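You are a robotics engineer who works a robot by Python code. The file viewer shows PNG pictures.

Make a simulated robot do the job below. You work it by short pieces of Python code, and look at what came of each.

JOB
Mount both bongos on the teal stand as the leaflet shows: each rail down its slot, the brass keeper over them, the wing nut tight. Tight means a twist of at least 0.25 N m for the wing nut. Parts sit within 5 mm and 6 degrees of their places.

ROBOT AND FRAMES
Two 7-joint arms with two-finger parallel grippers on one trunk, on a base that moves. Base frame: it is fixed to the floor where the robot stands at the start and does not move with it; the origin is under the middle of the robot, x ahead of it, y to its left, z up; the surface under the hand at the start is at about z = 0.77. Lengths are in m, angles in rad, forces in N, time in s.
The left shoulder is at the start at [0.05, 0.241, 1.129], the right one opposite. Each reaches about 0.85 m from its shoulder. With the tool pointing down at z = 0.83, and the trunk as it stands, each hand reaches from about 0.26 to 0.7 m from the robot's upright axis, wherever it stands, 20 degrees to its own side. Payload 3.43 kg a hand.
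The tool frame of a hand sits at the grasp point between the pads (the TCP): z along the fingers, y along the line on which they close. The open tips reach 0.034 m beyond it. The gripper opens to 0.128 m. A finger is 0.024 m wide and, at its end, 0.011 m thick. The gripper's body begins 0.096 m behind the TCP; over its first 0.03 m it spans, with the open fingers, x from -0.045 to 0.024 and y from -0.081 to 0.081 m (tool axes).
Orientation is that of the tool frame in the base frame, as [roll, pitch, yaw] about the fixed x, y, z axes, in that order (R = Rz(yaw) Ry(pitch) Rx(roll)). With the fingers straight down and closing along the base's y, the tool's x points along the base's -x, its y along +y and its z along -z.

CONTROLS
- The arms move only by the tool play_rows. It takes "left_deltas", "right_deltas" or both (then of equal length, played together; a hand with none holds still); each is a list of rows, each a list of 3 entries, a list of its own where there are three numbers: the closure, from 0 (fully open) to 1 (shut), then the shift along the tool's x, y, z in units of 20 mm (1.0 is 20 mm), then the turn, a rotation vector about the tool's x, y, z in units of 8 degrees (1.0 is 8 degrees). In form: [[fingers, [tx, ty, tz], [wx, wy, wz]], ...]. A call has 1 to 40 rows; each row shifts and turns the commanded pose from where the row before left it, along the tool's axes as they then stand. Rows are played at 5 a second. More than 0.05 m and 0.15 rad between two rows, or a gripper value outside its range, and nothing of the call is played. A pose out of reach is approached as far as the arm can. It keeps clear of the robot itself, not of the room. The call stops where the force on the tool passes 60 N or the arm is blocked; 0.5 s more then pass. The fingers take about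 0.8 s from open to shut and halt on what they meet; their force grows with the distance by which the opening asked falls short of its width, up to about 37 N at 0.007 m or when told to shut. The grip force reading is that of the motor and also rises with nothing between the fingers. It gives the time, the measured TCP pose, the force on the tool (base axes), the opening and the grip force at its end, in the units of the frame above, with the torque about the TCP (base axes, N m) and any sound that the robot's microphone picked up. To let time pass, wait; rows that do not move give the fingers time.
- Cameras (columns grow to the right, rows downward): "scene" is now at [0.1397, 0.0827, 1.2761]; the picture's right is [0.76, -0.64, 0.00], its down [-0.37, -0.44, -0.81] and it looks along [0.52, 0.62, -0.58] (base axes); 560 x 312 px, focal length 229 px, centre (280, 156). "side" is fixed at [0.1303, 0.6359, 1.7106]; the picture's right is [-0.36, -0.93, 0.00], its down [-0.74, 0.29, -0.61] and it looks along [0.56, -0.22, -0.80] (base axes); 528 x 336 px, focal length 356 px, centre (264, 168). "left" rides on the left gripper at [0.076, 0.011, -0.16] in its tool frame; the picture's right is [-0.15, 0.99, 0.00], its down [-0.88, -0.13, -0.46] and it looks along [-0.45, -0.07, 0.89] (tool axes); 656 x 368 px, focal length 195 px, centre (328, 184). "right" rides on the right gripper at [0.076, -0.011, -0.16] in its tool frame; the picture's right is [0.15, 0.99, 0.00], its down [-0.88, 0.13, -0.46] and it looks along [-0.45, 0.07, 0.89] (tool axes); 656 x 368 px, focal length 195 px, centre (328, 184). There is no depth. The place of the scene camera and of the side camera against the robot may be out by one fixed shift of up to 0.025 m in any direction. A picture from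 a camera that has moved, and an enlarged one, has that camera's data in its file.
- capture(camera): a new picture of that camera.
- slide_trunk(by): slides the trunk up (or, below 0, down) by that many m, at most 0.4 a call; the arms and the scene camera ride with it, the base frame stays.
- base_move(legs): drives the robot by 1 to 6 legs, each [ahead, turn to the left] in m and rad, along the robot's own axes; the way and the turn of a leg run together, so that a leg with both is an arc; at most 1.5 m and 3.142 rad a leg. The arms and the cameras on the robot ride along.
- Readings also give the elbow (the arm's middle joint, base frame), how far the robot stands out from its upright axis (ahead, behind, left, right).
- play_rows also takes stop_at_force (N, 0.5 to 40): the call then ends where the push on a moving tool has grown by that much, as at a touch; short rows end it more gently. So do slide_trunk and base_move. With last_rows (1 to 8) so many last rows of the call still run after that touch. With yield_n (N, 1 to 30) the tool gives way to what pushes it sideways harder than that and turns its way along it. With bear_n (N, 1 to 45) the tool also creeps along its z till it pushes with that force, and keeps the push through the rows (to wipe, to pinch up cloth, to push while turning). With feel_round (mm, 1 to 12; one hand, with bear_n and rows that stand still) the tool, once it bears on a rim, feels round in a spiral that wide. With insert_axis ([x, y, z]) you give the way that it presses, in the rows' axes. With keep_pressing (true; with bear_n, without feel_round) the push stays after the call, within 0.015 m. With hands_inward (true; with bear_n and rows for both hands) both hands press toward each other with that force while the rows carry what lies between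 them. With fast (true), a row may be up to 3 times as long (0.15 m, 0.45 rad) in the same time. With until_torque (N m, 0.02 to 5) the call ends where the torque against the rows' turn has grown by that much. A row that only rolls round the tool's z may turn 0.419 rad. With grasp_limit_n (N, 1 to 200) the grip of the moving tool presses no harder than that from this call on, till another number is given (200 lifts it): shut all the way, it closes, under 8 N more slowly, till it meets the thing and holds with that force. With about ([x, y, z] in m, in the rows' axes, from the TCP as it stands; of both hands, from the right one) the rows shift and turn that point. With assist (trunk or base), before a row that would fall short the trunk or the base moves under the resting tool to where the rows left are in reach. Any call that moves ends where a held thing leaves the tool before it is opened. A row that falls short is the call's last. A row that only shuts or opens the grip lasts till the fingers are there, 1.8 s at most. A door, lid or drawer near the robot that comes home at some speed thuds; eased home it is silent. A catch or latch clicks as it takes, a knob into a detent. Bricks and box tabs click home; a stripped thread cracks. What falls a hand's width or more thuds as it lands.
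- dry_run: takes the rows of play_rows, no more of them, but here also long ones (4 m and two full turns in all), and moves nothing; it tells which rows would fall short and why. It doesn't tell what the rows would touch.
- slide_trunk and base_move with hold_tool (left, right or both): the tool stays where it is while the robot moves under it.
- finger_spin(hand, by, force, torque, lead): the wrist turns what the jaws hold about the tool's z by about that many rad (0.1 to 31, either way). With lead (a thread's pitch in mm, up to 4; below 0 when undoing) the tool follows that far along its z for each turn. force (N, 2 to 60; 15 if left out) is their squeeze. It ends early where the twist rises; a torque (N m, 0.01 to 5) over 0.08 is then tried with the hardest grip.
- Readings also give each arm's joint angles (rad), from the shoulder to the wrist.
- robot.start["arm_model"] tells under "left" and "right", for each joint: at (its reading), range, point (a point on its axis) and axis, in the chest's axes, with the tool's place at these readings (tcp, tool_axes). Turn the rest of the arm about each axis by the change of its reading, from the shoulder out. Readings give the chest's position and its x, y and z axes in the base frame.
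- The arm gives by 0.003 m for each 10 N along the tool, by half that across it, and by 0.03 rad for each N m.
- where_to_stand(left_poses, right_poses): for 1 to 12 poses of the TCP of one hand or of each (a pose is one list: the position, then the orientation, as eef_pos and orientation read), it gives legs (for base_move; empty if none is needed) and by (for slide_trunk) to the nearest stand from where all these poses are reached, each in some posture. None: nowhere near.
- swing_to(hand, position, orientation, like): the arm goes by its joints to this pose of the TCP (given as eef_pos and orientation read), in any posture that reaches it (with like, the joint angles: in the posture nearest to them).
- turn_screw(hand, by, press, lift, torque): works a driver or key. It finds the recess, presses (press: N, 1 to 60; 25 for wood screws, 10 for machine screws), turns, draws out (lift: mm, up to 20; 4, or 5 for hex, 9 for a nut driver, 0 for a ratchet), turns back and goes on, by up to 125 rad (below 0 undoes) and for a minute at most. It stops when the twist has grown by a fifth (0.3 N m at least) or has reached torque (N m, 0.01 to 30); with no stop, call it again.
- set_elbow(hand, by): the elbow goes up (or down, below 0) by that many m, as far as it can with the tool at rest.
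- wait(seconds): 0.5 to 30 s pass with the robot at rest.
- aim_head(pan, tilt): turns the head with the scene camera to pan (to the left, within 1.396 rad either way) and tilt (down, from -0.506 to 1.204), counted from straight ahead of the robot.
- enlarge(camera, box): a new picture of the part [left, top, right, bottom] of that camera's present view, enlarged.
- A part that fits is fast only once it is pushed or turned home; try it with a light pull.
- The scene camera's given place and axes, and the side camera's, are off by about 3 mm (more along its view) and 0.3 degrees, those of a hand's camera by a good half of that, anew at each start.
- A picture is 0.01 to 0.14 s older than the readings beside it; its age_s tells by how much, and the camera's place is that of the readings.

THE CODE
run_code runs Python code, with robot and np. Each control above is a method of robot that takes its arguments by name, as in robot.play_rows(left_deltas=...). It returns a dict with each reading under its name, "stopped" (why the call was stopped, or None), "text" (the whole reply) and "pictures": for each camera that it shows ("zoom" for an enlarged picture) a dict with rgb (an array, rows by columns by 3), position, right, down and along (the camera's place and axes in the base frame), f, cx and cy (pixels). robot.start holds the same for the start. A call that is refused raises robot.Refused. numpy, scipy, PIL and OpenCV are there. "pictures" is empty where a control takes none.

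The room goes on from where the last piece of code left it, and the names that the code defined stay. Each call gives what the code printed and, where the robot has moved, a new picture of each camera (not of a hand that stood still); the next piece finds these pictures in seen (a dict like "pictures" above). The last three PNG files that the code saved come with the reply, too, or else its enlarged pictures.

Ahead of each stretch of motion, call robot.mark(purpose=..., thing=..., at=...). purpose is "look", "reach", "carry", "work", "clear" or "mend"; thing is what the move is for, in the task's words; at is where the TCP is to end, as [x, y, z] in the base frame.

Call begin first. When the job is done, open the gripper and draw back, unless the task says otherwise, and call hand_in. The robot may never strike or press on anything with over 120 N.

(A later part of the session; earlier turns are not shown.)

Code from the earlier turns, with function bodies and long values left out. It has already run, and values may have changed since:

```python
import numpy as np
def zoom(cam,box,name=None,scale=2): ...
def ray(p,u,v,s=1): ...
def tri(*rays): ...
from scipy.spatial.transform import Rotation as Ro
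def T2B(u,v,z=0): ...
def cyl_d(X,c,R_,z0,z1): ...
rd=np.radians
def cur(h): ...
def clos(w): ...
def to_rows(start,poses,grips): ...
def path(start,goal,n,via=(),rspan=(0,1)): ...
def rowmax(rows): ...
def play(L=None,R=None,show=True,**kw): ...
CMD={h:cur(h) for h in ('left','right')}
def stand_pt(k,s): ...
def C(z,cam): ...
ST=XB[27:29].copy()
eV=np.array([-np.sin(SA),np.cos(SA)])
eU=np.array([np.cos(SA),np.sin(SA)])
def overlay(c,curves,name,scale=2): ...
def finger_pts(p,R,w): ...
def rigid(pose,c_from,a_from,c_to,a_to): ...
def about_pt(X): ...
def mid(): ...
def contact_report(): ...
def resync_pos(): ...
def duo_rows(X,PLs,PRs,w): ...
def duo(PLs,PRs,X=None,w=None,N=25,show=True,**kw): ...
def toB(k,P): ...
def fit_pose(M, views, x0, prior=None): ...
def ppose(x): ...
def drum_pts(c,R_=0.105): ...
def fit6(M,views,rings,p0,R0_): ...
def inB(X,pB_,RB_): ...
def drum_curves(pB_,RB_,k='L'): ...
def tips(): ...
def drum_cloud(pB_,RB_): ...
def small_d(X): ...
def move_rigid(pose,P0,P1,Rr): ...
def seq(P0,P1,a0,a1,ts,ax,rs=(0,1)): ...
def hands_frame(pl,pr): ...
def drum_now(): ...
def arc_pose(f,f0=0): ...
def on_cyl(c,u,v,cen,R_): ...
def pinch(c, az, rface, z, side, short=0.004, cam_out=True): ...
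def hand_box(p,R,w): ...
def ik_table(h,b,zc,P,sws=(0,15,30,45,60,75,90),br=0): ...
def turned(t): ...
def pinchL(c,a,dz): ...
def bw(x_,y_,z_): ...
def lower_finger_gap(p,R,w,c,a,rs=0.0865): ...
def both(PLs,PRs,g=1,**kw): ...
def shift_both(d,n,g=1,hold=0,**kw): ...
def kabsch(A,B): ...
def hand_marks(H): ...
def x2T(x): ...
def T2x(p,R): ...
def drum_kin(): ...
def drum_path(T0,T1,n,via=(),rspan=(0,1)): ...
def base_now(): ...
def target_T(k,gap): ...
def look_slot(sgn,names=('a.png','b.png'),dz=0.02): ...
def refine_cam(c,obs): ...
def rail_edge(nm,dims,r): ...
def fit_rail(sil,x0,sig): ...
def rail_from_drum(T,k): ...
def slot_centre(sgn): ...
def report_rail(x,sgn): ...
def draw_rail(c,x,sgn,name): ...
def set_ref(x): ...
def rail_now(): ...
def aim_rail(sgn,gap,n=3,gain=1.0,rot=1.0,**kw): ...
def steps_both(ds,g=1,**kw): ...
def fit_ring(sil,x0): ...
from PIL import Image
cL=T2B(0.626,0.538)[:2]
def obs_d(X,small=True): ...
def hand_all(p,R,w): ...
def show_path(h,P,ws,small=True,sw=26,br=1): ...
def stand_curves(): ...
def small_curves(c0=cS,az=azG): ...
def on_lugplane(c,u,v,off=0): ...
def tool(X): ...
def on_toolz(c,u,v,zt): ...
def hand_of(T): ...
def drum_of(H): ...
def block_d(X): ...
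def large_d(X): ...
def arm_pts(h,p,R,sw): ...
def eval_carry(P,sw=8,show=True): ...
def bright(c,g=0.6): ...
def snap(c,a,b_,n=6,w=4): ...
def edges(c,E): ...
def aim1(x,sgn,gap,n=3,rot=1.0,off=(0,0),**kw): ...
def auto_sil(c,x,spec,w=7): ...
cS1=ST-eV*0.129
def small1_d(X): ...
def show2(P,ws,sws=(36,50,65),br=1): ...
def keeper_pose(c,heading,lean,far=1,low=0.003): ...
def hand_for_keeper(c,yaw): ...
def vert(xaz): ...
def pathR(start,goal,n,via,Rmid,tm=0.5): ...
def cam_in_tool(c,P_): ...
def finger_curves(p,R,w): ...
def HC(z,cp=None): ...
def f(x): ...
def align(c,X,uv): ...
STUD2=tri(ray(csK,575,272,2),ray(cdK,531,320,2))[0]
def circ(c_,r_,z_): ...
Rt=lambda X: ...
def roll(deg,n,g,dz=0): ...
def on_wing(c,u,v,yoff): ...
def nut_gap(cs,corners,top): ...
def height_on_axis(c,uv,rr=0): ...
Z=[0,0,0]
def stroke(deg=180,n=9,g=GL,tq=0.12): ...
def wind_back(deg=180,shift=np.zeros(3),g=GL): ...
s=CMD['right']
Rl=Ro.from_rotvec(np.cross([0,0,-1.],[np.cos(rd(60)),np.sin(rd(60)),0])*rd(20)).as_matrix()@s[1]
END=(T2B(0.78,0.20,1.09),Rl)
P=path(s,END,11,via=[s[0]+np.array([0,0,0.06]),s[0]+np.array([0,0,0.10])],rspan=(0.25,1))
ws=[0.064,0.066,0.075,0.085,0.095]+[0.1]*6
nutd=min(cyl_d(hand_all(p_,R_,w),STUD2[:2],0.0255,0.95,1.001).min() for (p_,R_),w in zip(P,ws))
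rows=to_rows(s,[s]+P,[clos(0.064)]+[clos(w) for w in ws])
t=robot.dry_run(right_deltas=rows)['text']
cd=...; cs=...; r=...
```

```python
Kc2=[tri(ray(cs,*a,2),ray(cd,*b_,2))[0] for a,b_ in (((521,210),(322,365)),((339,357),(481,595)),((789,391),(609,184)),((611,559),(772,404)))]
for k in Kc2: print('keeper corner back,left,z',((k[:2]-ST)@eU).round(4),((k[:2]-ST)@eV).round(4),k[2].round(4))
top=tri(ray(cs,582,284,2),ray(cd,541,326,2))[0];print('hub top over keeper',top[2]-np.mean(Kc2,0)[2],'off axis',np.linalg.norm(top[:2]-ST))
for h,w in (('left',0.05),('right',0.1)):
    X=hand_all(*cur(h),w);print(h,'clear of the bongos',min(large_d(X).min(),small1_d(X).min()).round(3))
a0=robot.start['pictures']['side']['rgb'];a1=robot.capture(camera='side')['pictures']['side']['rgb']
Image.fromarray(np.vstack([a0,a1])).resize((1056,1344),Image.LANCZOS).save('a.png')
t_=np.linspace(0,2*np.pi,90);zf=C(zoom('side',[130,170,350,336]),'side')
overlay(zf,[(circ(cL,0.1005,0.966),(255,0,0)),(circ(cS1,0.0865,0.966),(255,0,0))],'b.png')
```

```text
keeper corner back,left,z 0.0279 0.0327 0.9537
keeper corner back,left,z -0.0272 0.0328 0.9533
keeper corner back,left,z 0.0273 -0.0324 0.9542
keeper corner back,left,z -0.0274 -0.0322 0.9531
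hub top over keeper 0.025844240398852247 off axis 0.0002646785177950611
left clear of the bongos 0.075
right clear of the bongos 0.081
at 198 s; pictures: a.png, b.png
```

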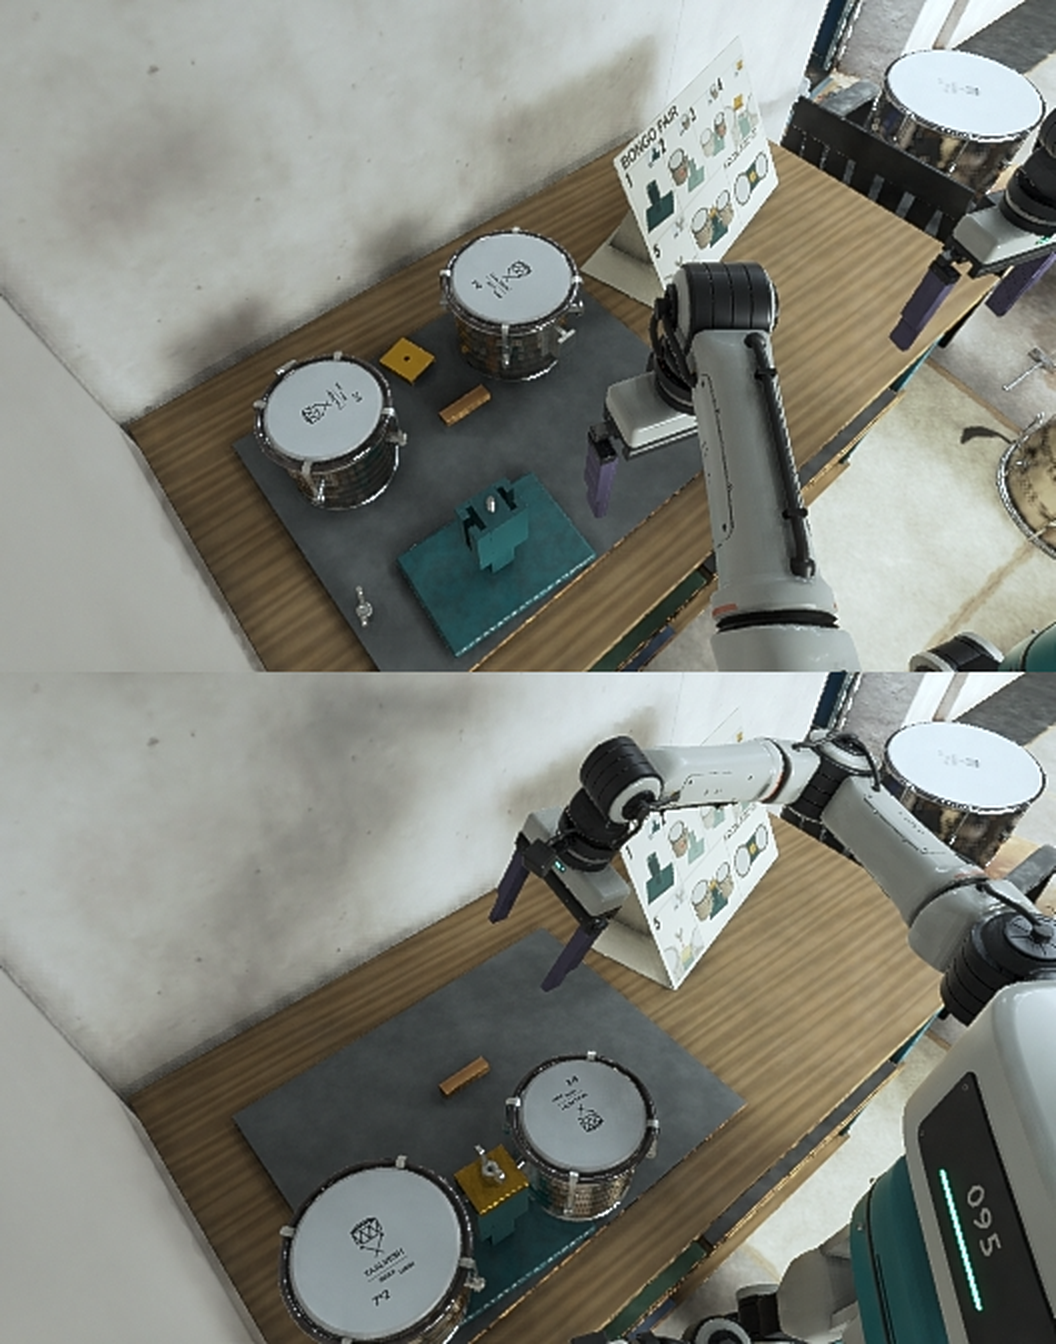

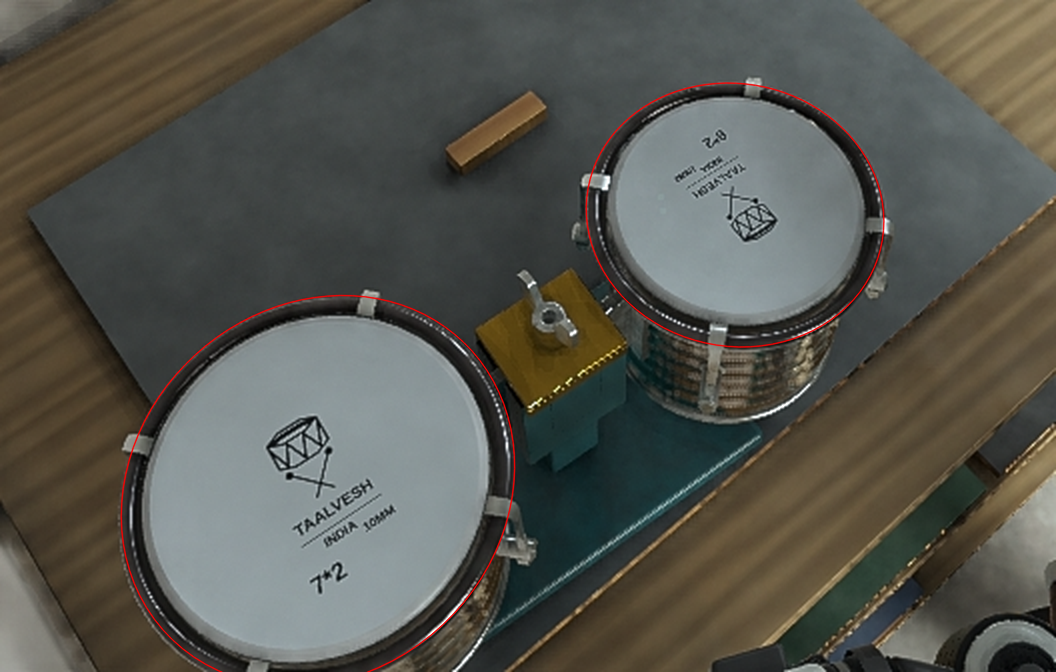

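Request:
hand_in()

```text
Handed in.
```

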